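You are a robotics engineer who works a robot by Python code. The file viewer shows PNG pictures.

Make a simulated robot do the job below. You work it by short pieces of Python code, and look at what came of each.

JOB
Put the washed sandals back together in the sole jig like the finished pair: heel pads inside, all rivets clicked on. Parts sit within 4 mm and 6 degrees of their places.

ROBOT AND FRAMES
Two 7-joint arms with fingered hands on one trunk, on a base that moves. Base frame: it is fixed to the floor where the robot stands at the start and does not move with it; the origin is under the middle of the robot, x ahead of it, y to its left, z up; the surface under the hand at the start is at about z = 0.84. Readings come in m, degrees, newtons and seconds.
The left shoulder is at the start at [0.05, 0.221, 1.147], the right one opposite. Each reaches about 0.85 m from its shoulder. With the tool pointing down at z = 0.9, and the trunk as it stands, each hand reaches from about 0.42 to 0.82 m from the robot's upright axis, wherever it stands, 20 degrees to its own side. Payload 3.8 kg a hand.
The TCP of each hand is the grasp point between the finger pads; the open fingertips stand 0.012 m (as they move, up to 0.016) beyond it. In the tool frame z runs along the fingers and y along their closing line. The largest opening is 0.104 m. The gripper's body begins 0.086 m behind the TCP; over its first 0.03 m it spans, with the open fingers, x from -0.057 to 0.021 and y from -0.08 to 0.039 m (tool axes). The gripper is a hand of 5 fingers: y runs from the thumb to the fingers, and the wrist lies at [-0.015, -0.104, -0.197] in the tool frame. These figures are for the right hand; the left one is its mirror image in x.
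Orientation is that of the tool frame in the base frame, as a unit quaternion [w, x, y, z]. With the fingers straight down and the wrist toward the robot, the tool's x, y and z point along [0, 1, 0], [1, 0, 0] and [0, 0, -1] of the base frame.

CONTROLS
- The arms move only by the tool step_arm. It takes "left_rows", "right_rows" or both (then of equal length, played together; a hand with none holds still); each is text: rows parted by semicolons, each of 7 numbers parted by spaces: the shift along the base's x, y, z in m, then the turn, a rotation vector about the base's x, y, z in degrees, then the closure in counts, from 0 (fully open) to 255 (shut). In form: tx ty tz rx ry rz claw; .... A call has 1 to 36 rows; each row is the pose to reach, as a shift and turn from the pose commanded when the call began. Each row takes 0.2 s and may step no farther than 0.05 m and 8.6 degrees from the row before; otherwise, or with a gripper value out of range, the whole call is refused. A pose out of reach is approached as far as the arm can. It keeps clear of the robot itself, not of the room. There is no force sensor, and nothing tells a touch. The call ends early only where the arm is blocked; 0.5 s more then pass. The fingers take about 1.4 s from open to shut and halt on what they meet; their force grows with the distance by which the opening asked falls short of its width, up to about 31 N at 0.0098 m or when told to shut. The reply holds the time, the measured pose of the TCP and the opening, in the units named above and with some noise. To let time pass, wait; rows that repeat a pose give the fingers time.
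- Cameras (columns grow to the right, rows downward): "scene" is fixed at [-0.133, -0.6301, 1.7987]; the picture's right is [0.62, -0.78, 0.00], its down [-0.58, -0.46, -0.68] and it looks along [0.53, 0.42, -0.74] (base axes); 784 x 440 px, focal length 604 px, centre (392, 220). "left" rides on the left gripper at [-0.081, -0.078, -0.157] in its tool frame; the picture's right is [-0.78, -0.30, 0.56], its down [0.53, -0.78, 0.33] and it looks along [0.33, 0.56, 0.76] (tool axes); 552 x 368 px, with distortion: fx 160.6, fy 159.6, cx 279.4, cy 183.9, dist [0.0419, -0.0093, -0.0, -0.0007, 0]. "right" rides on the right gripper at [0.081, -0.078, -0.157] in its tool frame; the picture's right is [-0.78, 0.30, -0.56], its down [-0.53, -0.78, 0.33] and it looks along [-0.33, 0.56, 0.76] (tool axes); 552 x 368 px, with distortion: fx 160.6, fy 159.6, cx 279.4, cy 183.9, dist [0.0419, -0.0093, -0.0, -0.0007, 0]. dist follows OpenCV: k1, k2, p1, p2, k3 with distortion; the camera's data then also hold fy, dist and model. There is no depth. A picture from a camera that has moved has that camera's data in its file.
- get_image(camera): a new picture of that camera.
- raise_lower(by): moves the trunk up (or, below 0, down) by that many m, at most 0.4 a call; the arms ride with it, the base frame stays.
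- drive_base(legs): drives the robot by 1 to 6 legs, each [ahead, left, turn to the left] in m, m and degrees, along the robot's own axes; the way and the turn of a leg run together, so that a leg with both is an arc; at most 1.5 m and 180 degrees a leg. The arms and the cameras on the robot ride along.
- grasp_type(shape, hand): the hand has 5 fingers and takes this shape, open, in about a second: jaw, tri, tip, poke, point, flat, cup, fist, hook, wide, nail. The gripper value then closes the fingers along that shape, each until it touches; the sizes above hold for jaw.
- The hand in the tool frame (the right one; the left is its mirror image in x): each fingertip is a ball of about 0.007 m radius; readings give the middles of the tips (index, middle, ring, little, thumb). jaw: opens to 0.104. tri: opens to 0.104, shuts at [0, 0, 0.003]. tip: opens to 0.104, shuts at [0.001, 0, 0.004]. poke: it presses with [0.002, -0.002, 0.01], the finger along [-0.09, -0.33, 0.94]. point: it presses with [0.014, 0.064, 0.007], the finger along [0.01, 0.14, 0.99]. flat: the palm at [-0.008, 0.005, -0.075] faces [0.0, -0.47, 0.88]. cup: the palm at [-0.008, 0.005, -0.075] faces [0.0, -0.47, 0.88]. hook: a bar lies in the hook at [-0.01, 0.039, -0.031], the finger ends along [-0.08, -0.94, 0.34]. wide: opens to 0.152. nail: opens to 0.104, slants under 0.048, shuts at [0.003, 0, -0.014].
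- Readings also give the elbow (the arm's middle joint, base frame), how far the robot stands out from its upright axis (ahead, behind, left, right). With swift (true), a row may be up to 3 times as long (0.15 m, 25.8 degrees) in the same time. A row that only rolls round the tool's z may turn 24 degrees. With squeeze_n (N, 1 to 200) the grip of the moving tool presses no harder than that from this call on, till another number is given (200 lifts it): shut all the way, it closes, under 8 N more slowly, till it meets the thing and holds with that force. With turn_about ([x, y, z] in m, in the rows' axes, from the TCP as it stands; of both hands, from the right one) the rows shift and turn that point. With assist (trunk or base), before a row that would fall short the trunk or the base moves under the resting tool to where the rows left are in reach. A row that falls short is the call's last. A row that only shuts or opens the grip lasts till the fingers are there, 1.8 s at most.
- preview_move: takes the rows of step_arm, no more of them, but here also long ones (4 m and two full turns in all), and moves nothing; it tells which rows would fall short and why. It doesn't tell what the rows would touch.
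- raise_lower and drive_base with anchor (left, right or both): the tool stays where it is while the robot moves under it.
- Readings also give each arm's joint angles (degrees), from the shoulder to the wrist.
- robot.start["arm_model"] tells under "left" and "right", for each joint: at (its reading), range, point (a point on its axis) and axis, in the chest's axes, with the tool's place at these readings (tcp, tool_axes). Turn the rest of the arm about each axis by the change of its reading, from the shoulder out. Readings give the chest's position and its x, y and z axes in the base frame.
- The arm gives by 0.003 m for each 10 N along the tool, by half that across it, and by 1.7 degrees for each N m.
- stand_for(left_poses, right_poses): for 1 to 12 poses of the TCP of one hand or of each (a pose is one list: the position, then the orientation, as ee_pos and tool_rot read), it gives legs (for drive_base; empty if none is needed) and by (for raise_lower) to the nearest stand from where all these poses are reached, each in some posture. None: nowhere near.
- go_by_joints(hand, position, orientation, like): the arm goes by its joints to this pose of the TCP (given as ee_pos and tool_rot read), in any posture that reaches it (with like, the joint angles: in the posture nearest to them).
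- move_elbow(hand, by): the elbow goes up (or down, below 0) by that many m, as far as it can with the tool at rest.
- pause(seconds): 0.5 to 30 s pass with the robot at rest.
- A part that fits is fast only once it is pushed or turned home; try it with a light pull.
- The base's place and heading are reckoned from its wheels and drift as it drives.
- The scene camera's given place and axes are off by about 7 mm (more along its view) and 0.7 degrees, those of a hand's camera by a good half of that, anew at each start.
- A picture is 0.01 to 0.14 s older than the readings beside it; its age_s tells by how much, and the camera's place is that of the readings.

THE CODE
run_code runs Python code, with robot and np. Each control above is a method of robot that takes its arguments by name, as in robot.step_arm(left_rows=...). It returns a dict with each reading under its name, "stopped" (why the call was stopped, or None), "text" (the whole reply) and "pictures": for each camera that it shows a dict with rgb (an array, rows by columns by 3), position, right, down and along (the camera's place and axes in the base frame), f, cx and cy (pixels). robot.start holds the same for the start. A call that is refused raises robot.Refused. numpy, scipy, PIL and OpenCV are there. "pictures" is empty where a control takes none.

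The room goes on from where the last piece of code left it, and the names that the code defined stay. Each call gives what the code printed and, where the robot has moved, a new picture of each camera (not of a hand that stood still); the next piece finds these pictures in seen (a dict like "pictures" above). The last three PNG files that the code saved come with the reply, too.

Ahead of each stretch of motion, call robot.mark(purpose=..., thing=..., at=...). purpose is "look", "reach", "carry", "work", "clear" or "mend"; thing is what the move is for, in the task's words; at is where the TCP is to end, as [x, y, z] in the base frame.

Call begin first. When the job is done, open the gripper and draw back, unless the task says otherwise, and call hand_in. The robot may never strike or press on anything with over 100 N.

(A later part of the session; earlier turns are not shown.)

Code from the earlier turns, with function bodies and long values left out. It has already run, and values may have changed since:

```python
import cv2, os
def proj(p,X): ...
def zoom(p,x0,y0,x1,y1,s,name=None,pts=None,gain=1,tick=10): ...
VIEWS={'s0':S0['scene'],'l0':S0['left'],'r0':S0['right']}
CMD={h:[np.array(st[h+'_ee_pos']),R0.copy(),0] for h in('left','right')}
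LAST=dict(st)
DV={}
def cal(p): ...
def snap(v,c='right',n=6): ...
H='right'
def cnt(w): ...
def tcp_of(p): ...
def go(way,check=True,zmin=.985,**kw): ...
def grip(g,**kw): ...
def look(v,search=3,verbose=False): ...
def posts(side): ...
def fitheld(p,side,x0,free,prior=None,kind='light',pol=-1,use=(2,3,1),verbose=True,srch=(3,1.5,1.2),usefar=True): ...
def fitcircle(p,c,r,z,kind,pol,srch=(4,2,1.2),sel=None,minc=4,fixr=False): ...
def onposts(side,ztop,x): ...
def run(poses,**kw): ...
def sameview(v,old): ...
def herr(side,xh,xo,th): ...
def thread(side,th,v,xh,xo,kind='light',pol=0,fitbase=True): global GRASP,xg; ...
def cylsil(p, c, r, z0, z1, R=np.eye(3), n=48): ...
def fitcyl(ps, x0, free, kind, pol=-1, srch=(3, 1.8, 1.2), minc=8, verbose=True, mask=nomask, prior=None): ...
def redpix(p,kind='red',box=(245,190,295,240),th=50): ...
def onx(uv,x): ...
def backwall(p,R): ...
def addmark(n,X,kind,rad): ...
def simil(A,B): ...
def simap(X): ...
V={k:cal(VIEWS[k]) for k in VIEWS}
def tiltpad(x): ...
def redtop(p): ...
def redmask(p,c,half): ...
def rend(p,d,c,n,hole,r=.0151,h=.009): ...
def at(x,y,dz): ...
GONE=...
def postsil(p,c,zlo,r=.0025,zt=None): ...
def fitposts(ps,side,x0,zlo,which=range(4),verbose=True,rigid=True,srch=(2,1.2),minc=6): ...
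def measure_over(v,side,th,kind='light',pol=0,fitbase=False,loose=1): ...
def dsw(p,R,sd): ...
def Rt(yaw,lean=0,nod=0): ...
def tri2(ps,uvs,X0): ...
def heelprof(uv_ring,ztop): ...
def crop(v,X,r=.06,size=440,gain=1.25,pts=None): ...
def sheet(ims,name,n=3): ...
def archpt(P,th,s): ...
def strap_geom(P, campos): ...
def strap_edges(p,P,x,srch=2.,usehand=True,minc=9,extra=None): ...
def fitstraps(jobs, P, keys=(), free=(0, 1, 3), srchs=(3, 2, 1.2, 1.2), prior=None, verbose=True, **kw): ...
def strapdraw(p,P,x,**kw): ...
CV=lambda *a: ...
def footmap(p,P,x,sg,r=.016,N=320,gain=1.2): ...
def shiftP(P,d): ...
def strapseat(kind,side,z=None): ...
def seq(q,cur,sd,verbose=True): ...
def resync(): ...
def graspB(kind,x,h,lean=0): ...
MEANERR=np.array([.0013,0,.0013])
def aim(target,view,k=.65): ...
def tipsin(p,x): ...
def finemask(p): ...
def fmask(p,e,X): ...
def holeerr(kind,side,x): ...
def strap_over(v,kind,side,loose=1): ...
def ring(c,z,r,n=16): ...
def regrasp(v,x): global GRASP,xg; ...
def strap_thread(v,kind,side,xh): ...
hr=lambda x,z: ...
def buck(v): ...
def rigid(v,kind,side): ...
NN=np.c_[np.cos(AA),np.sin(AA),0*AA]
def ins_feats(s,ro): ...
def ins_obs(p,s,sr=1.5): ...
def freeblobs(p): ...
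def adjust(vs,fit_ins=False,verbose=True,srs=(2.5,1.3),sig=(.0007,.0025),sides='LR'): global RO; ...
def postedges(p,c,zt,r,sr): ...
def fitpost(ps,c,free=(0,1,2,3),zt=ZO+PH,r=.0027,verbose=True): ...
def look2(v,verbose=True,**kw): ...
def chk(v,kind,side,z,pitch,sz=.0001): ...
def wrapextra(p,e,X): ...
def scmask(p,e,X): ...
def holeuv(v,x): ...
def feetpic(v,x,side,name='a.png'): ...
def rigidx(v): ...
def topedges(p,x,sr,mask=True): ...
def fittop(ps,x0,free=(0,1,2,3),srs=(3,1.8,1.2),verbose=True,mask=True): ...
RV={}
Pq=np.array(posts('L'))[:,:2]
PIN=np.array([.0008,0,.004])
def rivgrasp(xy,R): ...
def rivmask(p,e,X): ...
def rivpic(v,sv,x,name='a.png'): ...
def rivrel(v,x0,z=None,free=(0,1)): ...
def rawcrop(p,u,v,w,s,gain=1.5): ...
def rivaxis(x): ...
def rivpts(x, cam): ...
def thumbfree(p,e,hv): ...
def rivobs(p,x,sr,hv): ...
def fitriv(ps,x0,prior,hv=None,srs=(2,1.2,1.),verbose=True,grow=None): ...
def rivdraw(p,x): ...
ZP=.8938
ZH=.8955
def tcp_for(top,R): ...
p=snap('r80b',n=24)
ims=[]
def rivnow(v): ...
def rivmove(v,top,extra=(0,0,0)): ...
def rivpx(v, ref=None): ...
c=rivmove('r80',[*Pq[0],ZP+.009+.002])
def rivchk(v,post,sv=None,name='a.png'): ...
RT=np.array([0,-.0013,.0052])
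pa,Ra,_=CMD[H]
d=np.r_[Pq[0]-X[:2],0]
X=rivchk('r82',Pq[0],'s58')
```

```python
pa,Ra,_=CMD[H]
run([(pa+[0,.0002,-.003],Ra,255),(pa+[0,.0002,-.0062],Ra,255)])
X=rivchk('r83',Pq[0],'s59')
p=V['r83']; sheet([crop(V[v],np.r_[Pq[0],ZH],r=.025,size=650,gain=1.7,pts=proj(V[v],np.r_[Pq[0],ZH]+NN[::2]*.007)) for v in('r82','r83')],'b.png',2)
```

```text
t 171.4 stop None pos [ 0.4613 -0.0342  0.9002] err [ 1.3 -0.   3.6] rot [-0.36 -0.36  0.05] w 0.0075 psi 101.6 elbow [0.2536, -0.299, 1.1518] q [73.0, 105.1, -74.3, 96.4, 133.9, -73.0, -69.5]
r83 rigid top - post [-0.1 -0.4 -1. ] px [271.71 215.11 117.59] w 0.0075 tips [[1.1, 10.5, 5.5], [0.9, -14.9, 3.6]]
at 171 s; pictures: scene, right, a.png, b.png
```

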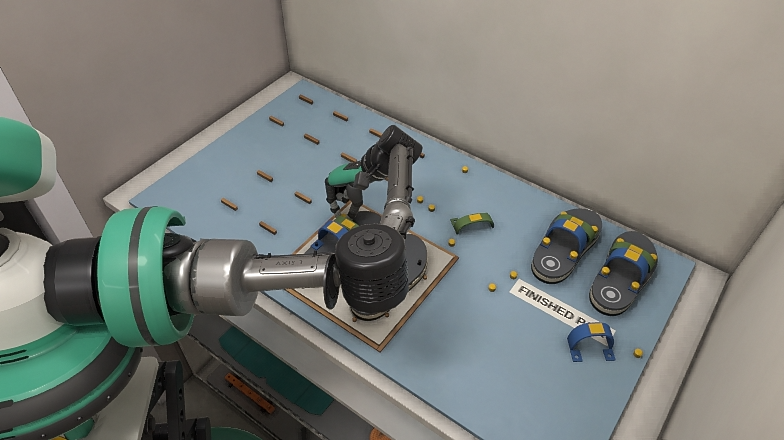

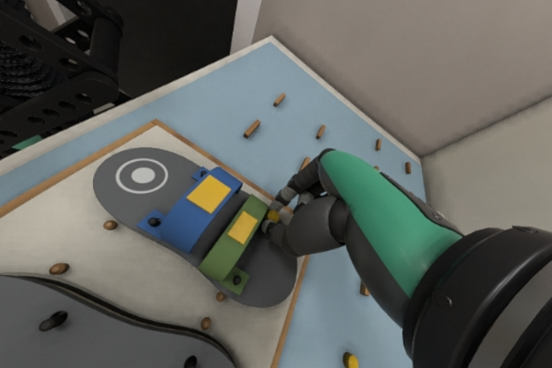

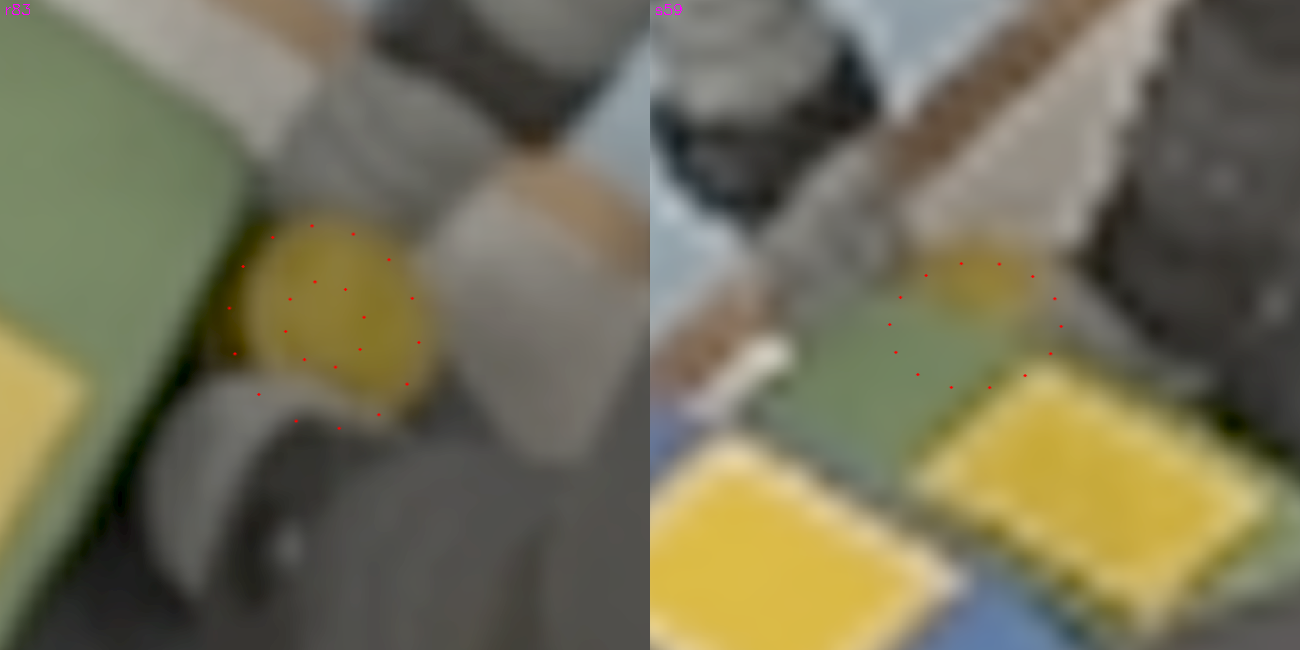

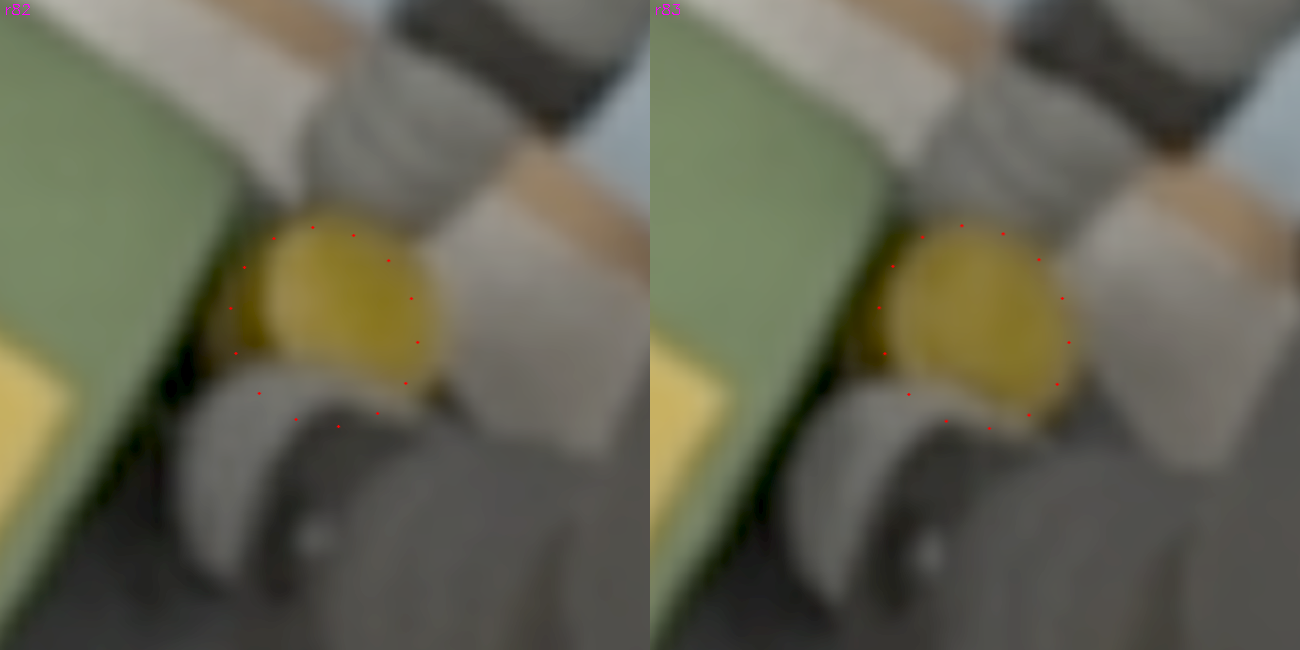

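```python
pa,Ra,_=CMD[H]
run([(pa,Ra,255),(pa,Ra,255),(pa+[0,0,-.003],Ra,255)],squeeze_n=18)
X=rivchk('r84',Pq[0],'s60')
def homepic(vs,post,name='b.png'): sheet([crop(V[v],np.r_[post[:2],ZH],r=.02,size=460,gain=1.7,pts=proj(V[v],np.r_[post[:2],ZH]+NN[::2]*.007)) for v in vs],name,3)
homepic(('r82','r83','r84','s58','s59','s60'),Pq[0])
```

```text
t 172.2 stop None pos [ 0.4618 -0.0354  0.8973] err [ 1.8 -1.2  3.7] rot [-0.47 -0.37  0.06] w 0.0072 psi 101.8 elbow [0.2536, -0.299, 1.1518] q [72.9, 105.1, -74.5, 96.3, 134.0, -72.8, -69.7]
r84 rigid top - post [ 0.4 -1.1 -2.4] px [272.07 213.79 105.65] w 0.0072 tips [[2.6, 8.6, 4.0], [0.1, -12.7, 3.1]]
at 172 s; pictures: scene, a.png, b.png
```

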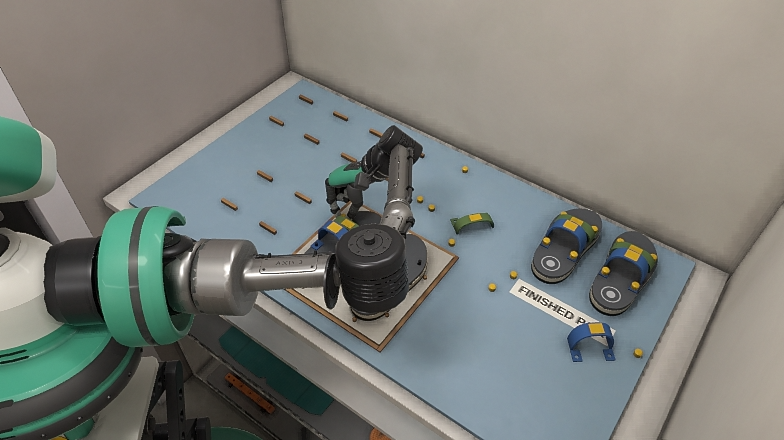

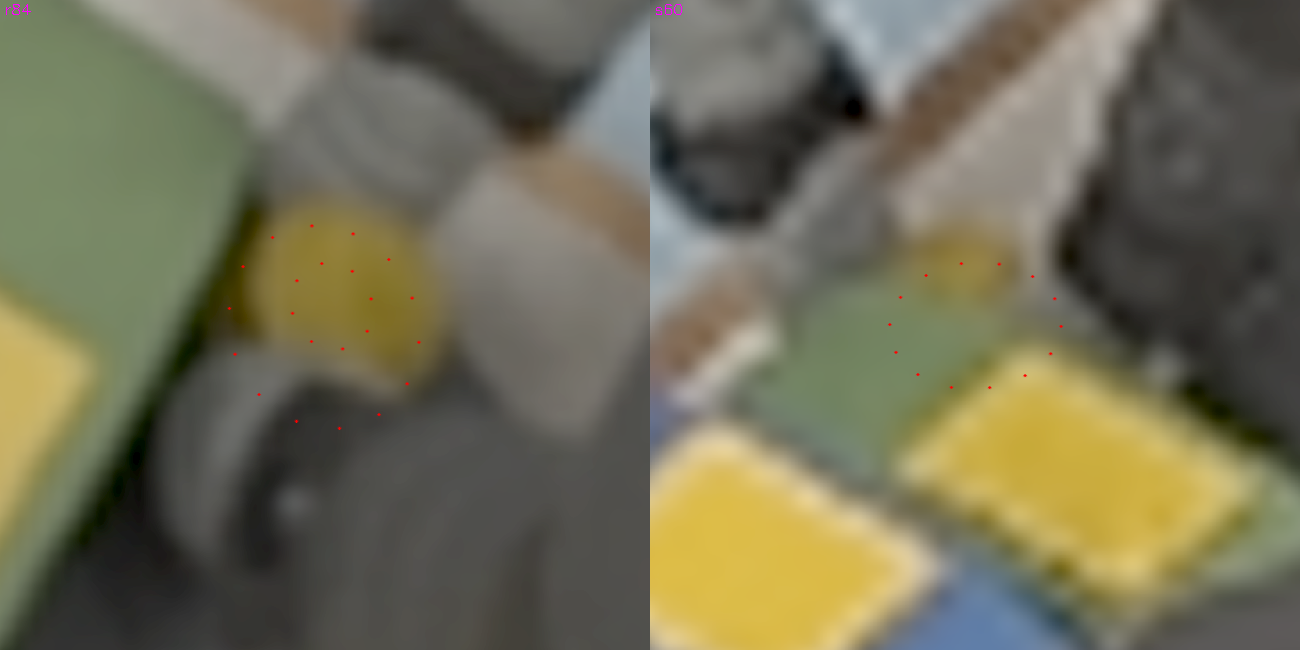

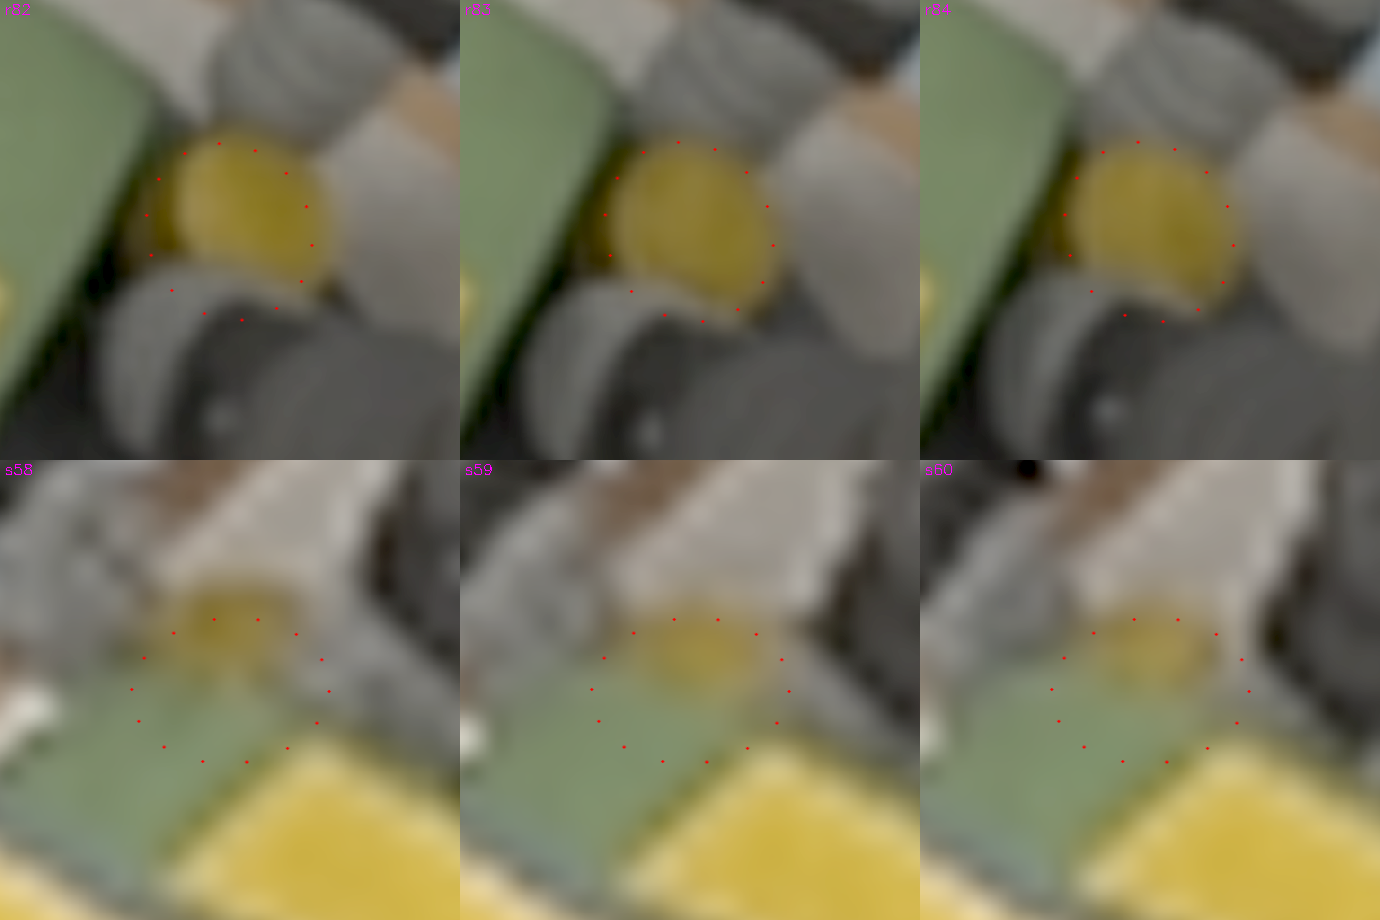

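```python
pa,Ra,_=CMD[H]
run([(pa+[0,.0005,.004],Ra,255),(pa+[0,.0005,.0075],Ra,255)],squeeze_n=4)
p=snap('r85'); DV['r85']=DV['r84'].copy(); V['r85']=cal(p); V['s61']=cal(snap('s61','scene',10)); print(rivpx('r85'))
homepic(('r83','r84','r85','s59','s60','s61'),Pq[0])
ims=[zoom(V[v],300,195,400,255,7,None,gain=1.3) for v in('s60','s61')]; d=np.clip(128+3*(V['s61']['f32']-V['s60']['f32']),0,255).astype(np.uint8); ims.append(zoom(dict(V['s61'],rgb=d),300,195,400,255,7,None)); sheet(ims,'a.png',2)
```

```text
t 173.1 stop None pos [ 0.4609 -0.0338  0.9011] err [ 0.9 -0.1 -0. ] rot [-0.47 -0.25  0.18] w 0.0059 psi 101.4 elbow [0.2536, -0.299, 1.1518] q [73.0, 105.1, -74.0, 96.4, 133.9, -73.3, -69.3]
[271.17 214.85 114.88]
at 173 s; pictures: scene, right, b.png, a.png
```

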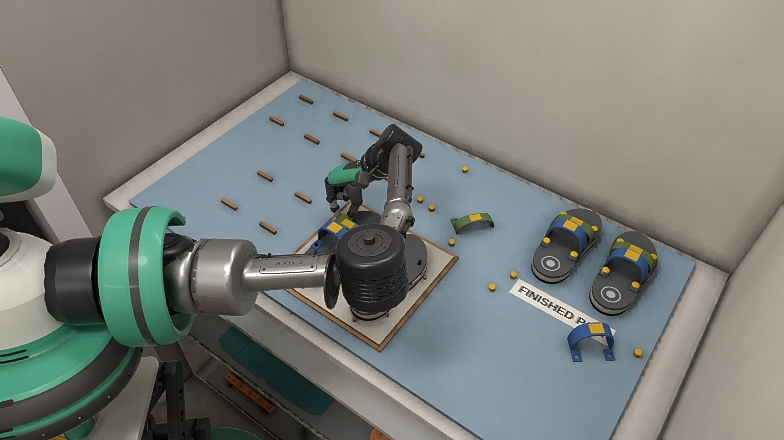

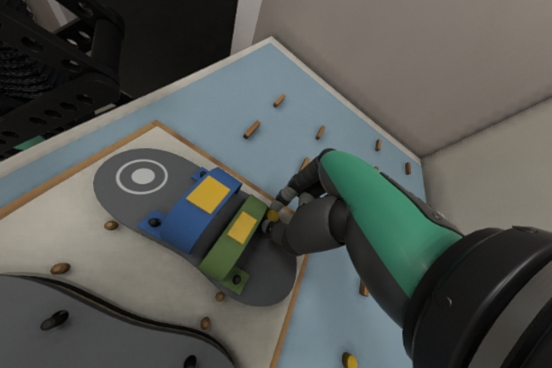

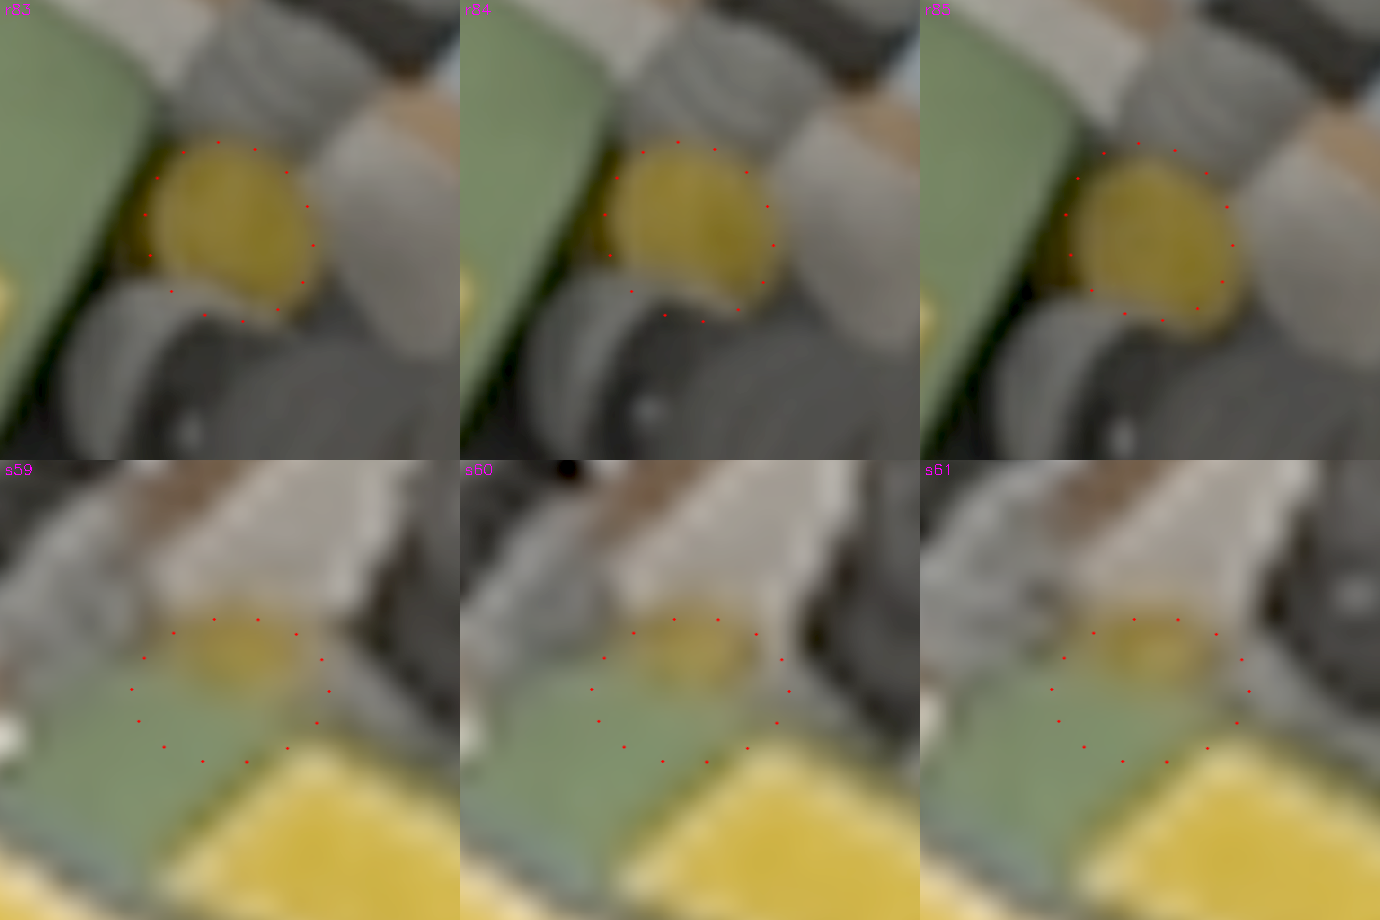

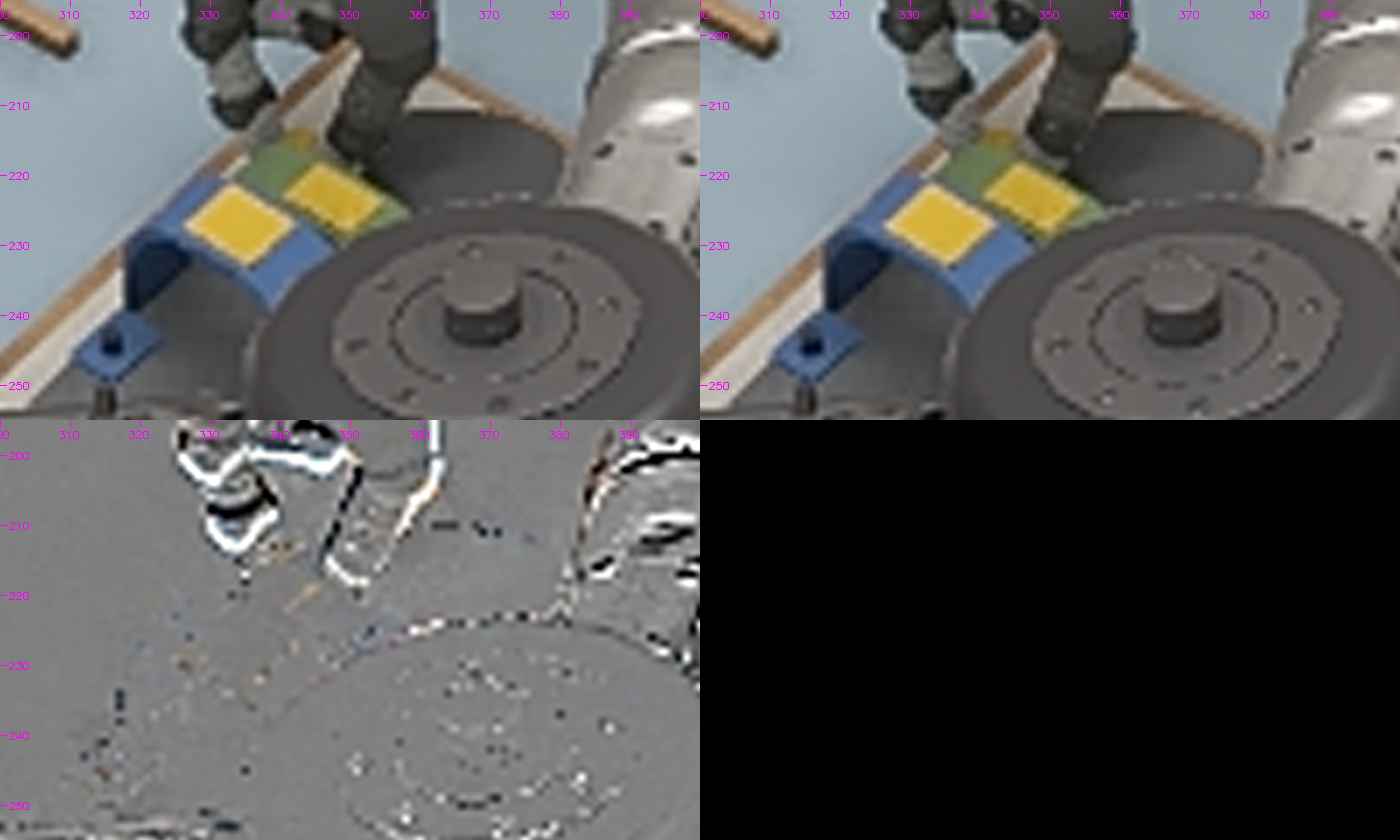

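```python
pa,Ra,_=CMD[H]
run([(pa+[0,0,.003],Ra,255)])
p=snap('r86'); DV['r86']=DV['r84'].copy(); V['r86']=cal(p); V['s62']=cal(snap('s62','scene',10)); print(rivpx('r86'))
def diffpic(a,b,box=(300,195,400,255),name='a.png',s=7):
    ims=[zoom(V[v],*box,s,None,gain=1.3) for v in(a,b)]; d=np.clip(128+3*(V[b]['f32']-V[a]['f32']),0,255).astype(np.uint8); ims.append(zoom(dict(V[b],rgb=d),*box,s,None)); sheet(ims,name,2)
diffpic('s60','s62')
ims=[zoom(V[v],220,180,310,270,7,None,gain=1.7) for v in('r83','r86')]; sheet(ims,'b.png',2)
```

```text
t 173.8 stop None pos [ 0.4617 -0.0352  0.905 ] err [ 1.7 -1.5  0.9] rot [-0.47 -0.25  0.18] w 0.0065 psi 101.1 elbow [0.2515, -0.2991, 1.1502] q [73.1, 105.3, -73.6, 96.5, 133.8, -73.7, -68.9]
[270.78 214.87 115.36]
at 174 s; pictures: scene, right, a.png, b.png
```

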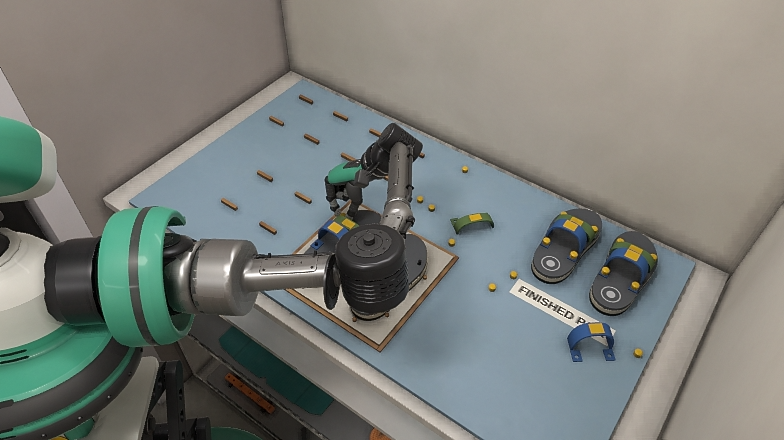

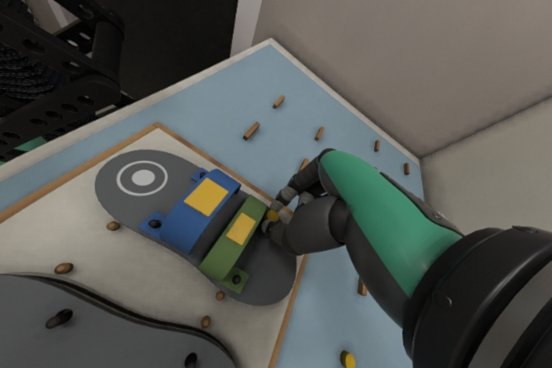

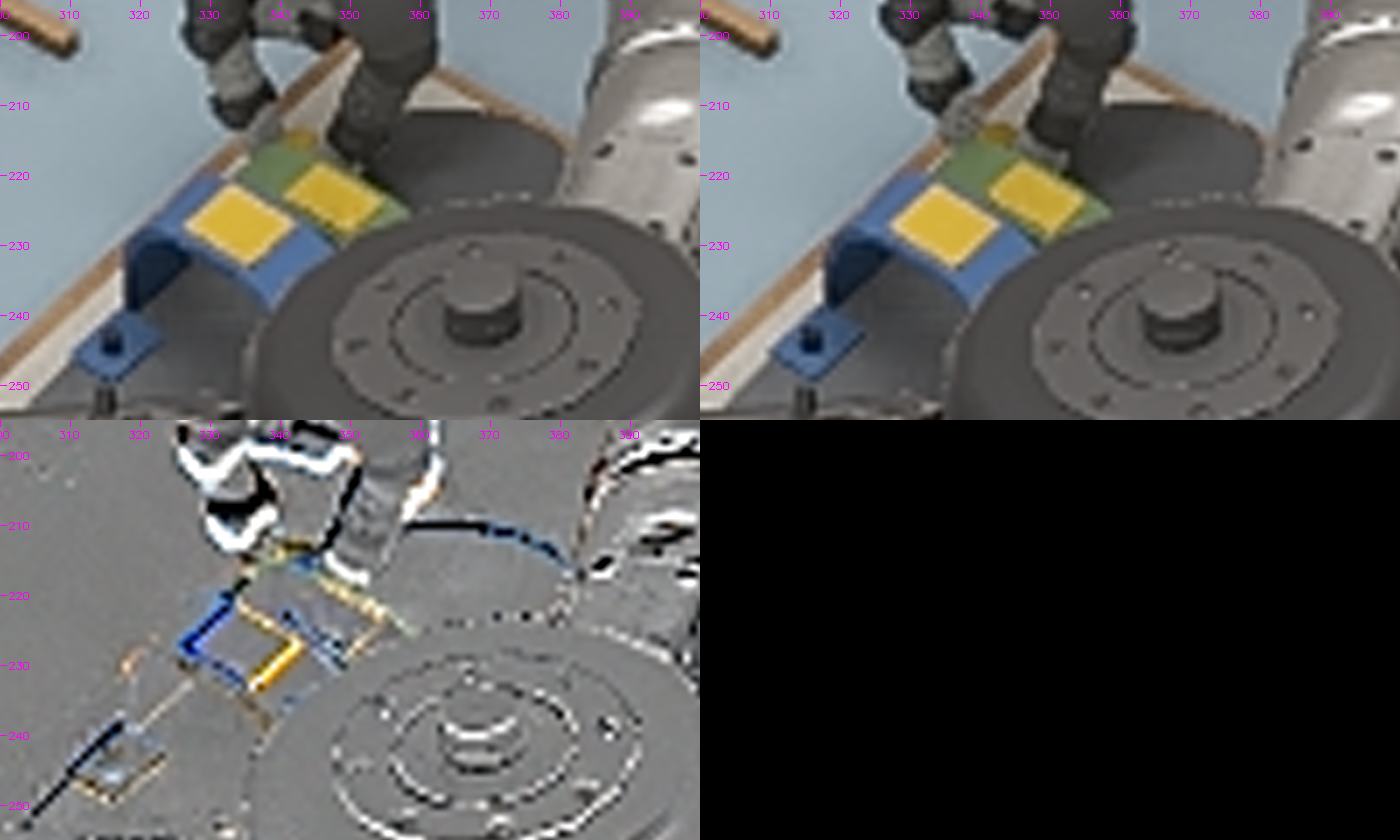

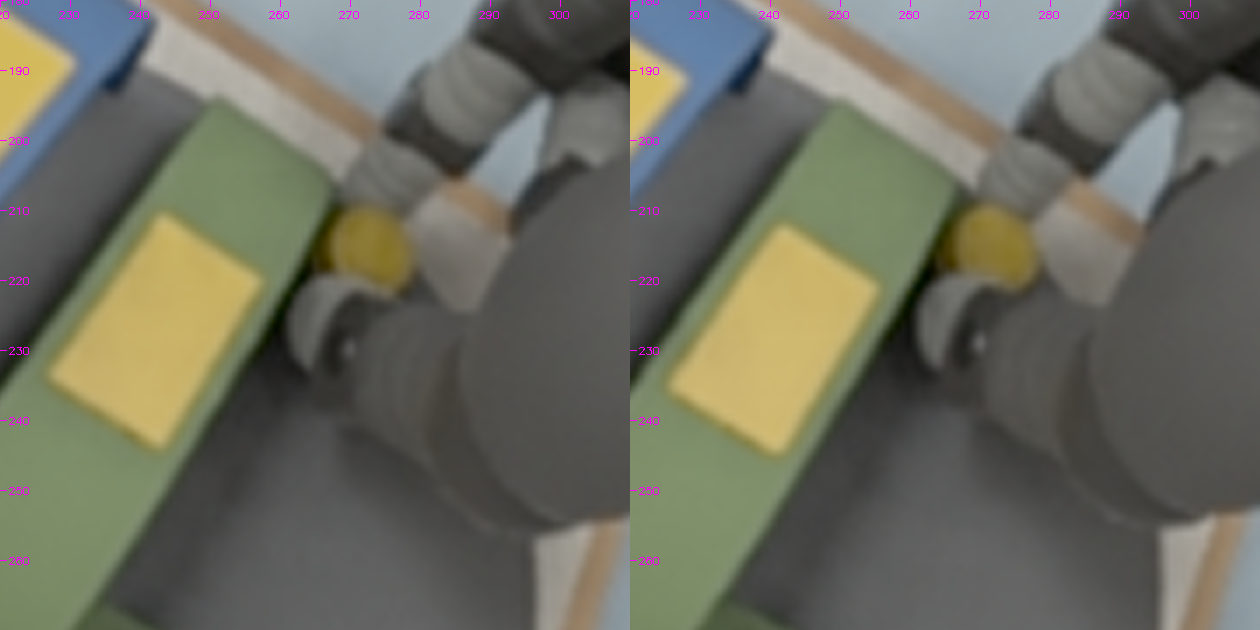

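```python
pa,Ra,_=CMD[H]
robot.mark(purpose='clear',thing='rivet',at=list((pa+[0,0,.03]).round(3)))
run([(pa+[0,0,-.0035],Ra,255)]); grip(cnt(.024))
Rg=Rt(-40,10); pg=rivgrasp(RV['r2'],Rg); pre=pg+[0,0,.02]-MEANERR; g=cnt(.025)
robot.mark(purpose='reach',thing='rivet',at=list(pg.round(3)))
pa,Ra,_=CMD[H]
go([(pa+[.003,0,.018],Ra,g,.012),(pa+[.03,-.005,.045],Rt(90,10),g),(pre+[-.035,.005,.035],Rg,g),(pre+[-.003,0,.01],Rg,g,.02),(pre,Rg,g,.01)])
p=look('r87',verbose=True); x=rivrel('r87',RV['r2']); V['s63']=cal(snap('s63','scene',10)); rivpic('r87','s63',x)
sheet([crop(V['s63'],(.43,-.07,.89),r=.1,size=900)],'b.png',1)
```

```text
t 174.4 stop None pos [ 0.4614 -0.0344  0.9021] err [ 1.4 -0.7  1.5] rot [-0.47 -0.25  0.18] w 0.0065 psi 101.4 elbow [0.2515, -0.2934, 1.1521] q [73.0, 105.2, -73.9, 96.4, 133.9, -73.3, -69.3]
t 175.9 stop None pos [ 0.4616 -0.0345  0.902 ] err [ 1.6 -0.8  1.4] rot [-0.47 -0.25  0.18] w 0.0242 psi 101.4 elbow [0.2536, -0.2962, 1.1523] q [73.0, 105.2, -73.9, 96.4, 133.9, -73.3, -69.2]
t 181.2 stop None pos [ 0.7724 -0.1293  0.884 ] err [ 2.3 -0.8  2. ] rot [0.12 0.31 0.12] w 0.0231 psi 75.0 elbow [0.3408, -0.1795, 1.0769] q [66.4, 70.7, -46.6, 48.3, 46.0, -65.9, 67.6]
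r87 1 ['r2'] [-0.2  1.  -0.2 -1.4 -0.4 -0. ]
top [ 0.7727 -0.1272  0.8596  0.007 ] [28] med 0.18
rivet top in tool [-2.1  1.4 22.9] px [266.5  217.62] tips [[0.3, 19.9, 4.0], [-0.2, -22.0, 3.7]] tcp z 0.8825
at 181 s; pictures: scene, right, a.png, b.png
```

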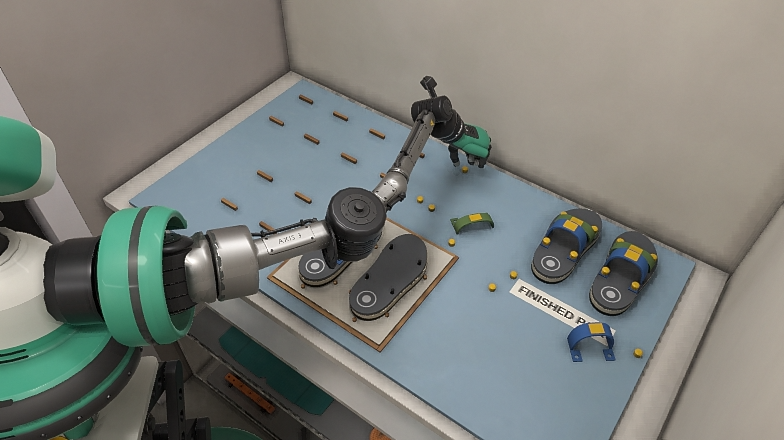

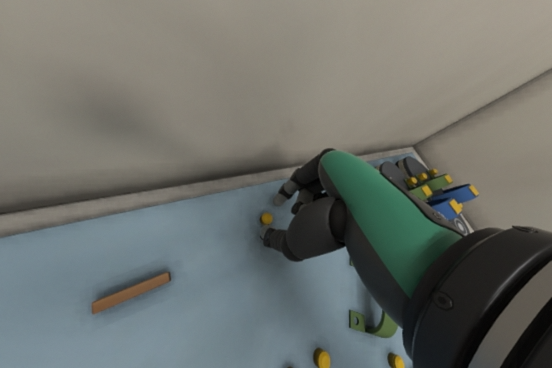

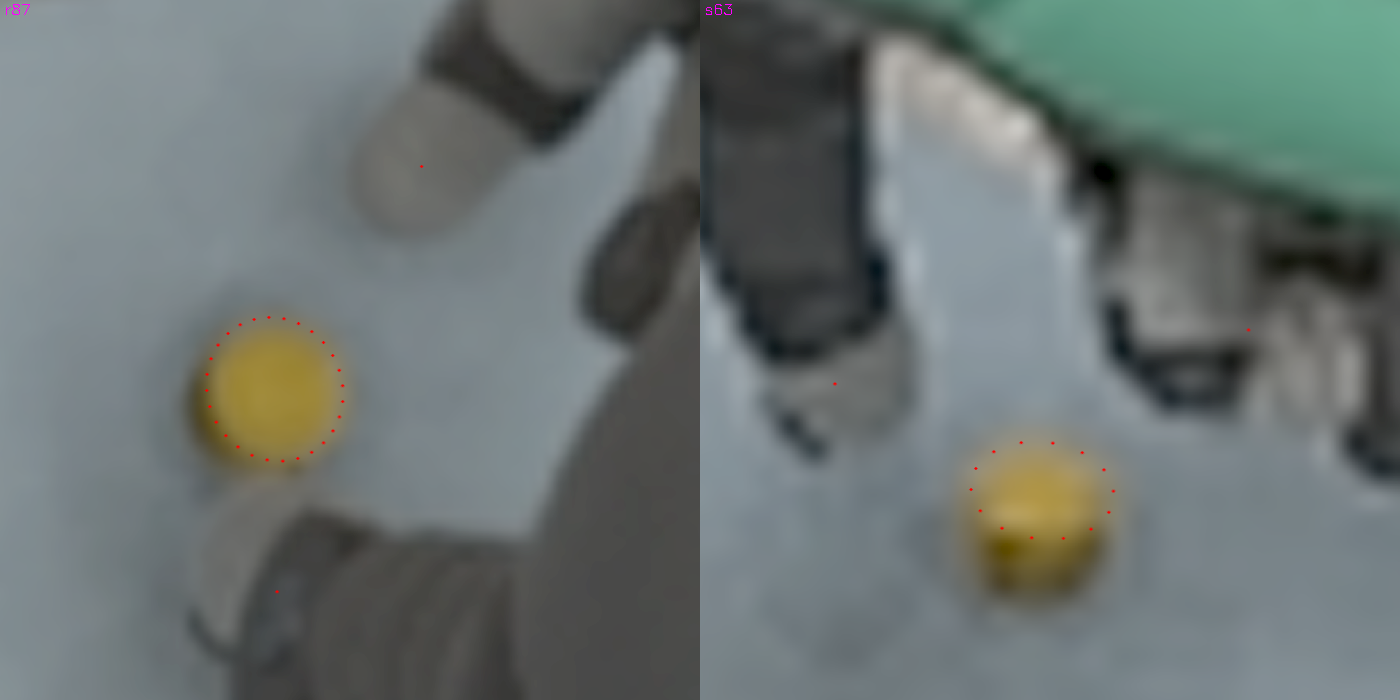

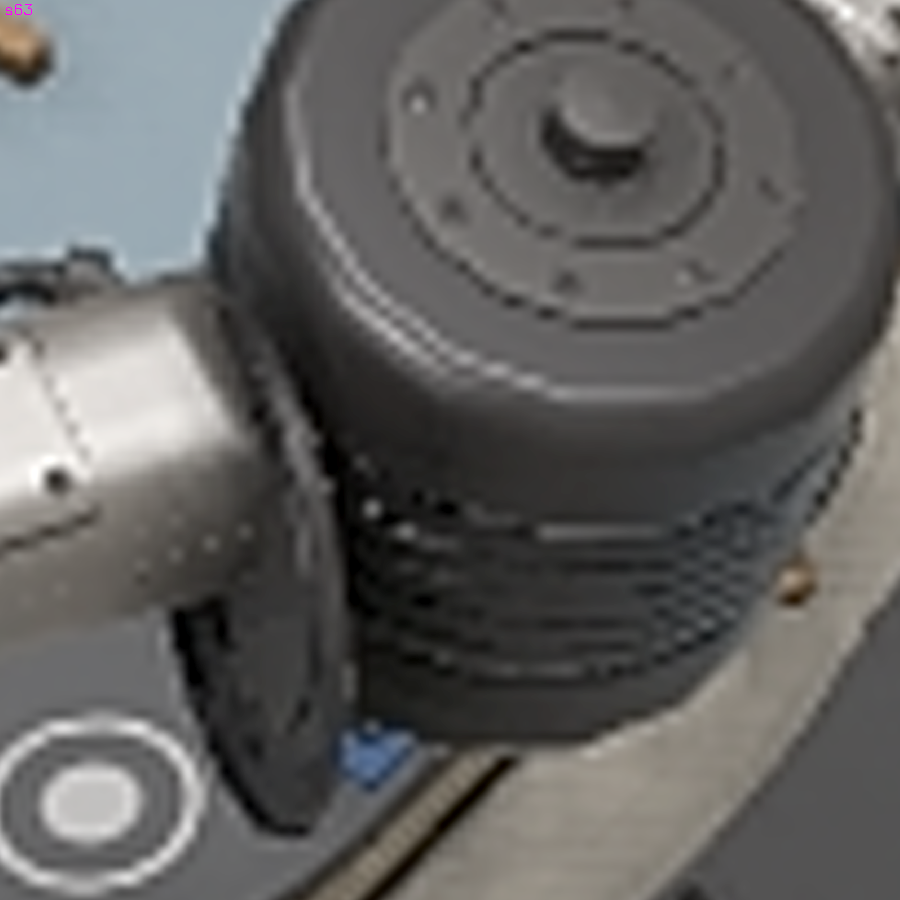

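```python
def rivdown(v,x,Rg,sv=None):
    p=V[v]; pg=rivgrasp(x,Rg)-[0,0,.0008]; c=aim(pg,p,.6); g=CMD[H][2]
    go([(c+[0,0,.008],Rg,g,.012),(c,Rg,g,.006)])
    snap(v+'d'); V[v+'d']=cal(VIEWS[v+'d']); x=rivrel(v+'d',x); t,Rr=tcp_of(V[v+'d']); return x,(x[:3]-t)@Rr
x,rel=rivdown('r87',x,Rg)
V['s64']=cal(snap('s64','scene',10)); rivpic('r87d','s64',x)
```

```text
t 182.5 stop None pos [ 0.772  -0.1287  0.8637] err [1.1 0.1 2. ] rot [0.12 0.31 0.12] w 0.0232 psi 76.4 elbow [0.3402, -0.1753, 1.0701] q [64.3, 69.9, -46.7, 47.0, 46.2, -63.4, 68.4]
top [ 0.7718 -0.1287  0.8596  0.007 ] [28] med 0.14
rivet top in tool [0.5 0.6 5.1] px [272.33 214.41] tips [[0.3, 19.9, 4.0], [0.2, -19.7, 3.4]] tcp z 0.8646
at 182 s; pictures: scene, right, a.png
```

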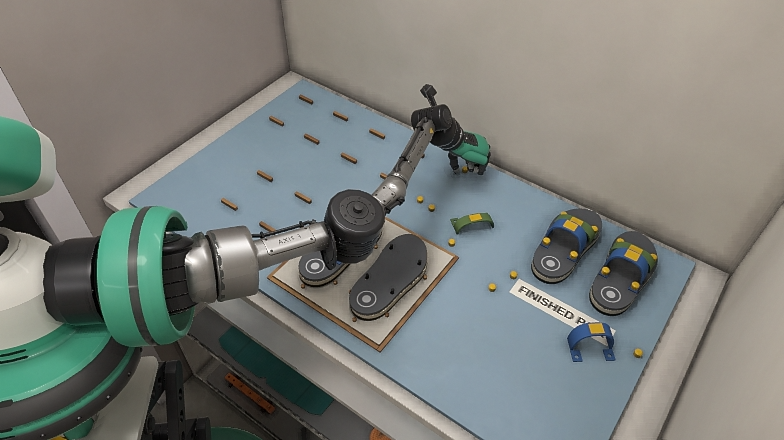

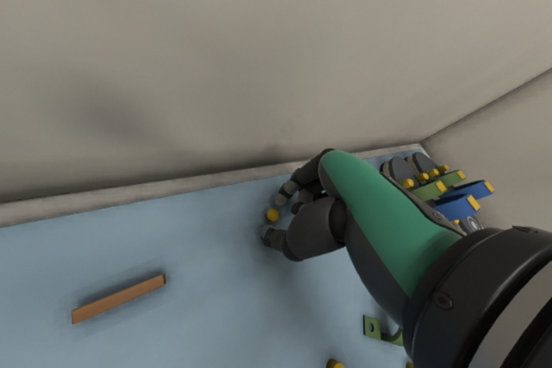

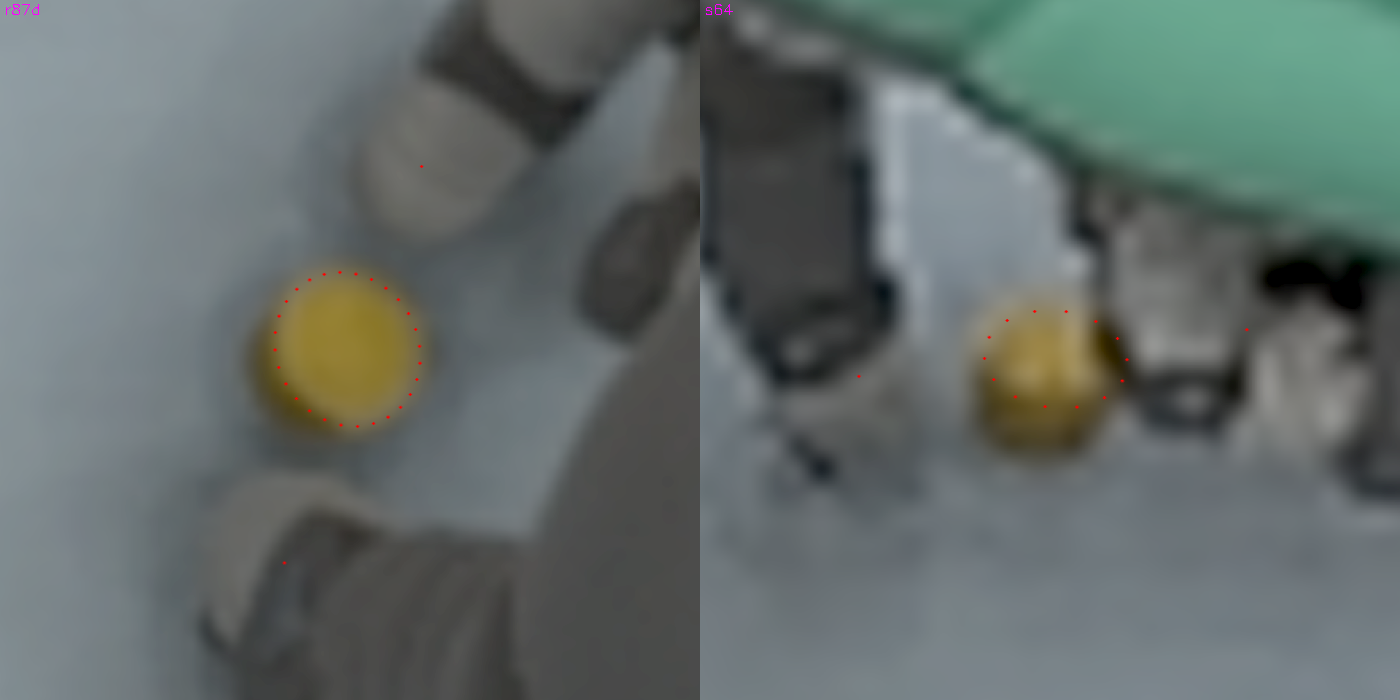

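```python
def rivtake(v,x,name,post,dz=.001,dxy=(0,0)):
    global RT
    pa,Ra,ga=CMD[H]
    if dz or np.any(dxy): run([(pa+[dxy[0],dxy[1],-dz],Ra,cnt(.021))])
    grip(255,squeeze_n=5); GONE.add(name) if isinstance(GONE,set) else GONE.append(name)
    snap(v); V[v]=cal(VIEWS[v]); x=rivrel(v,x); t,Rr=tcp_of(V[v]); RT=(x[:3]-t)@Rr
    robot.mark(purpose='carry',thing='rivet',at=[*np.round(post[:2],3),.9])
    pa,Ra,_=CMD[H]; run([(pa+[0,0,.008],Ra,255),(pa+[0,0,.016],Ra,255)])
    snap(v+'u'); V[v+'u']=cal(VIEWS[v+'u']); t,Rr=tcp_of(V[v+'u']); X=t+Rr@RT; x=rivrel(v+'u',X,X[2]); RT=(x[:3]-t)@Rr
    xf=fitriv([V[v+'u']],np.r_[x[:3],0,0],[.003,.003,.0001,.3,.3],hv=v+'u')
    sheet([rawcrop(V[k],272,216,16,14,1.1) for k in(v,v+'u','r79b')],'a.png',3); return x
x=rivtake('r88',x,'r2',Pq[1])
```

```text
t 183.1 stop None pos [ 0.7726 -0.1282  0.865 ] err [1.7 0.6 4.3] rot [0.28 0.26 0.02] w 0.0197 psi 76.3 elbow [0.3417, -0.1707, 1.069] q [64.4, 69.6, -46.7, 46.7, 46.1, -63.4, 68.3]
t 183.8 stop None pos [ 0.7707 -0.1274  0.8644] err [-0.2  1.4  3.7] rot [0.28 0.26 0.02] w 0.0037 psi 76.2 elbow [0.3417, -0.1707, 1.069] q [64.5, 69.6, -46.7, 46.7, 46.1, -63.4, 68.3]
top [ 0.7712 -0.1277  0.8596  0.007 ] [21] med 0.12
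rivet top in tool [-0.1 -0.6  5. ] px [272.44 215.65] tips [[1.7, 12.0, 5.0], [0.7, -14.4, 4.4]] tcp z 0.8645
t 184.6 stop None pos [ 0.7716 -0.1292  0.8775] err [ 0.7 -0.4  0.8] rot [0.12 0.31 0.12] w 0.0084 psi 75.0 elbow [0.3415, -0.1733, 1.0719] q [65.7, 70.1, -46.2, 47.4, 45.6, -65.1, 67.6]
top [ 0.7724 -0.1276  0.8721  0.007 ] [20] med 0.21
rivet top in tool [-0.1 -0.6  5. ] px [272.47 215.62] tips [[0.8, 11.6, 4.3], [0.3, -13.5, 3.2]] tcp z 0.877
rivet top [ 0.7724 -0.1275  0.8721] lean [ 1.4 12.5] n [20] mean 0.01 med 0.05 sd [0.2 0.2 0.1 4.6 4.2]
at 185 s; pictures: scene, right, a.png
```

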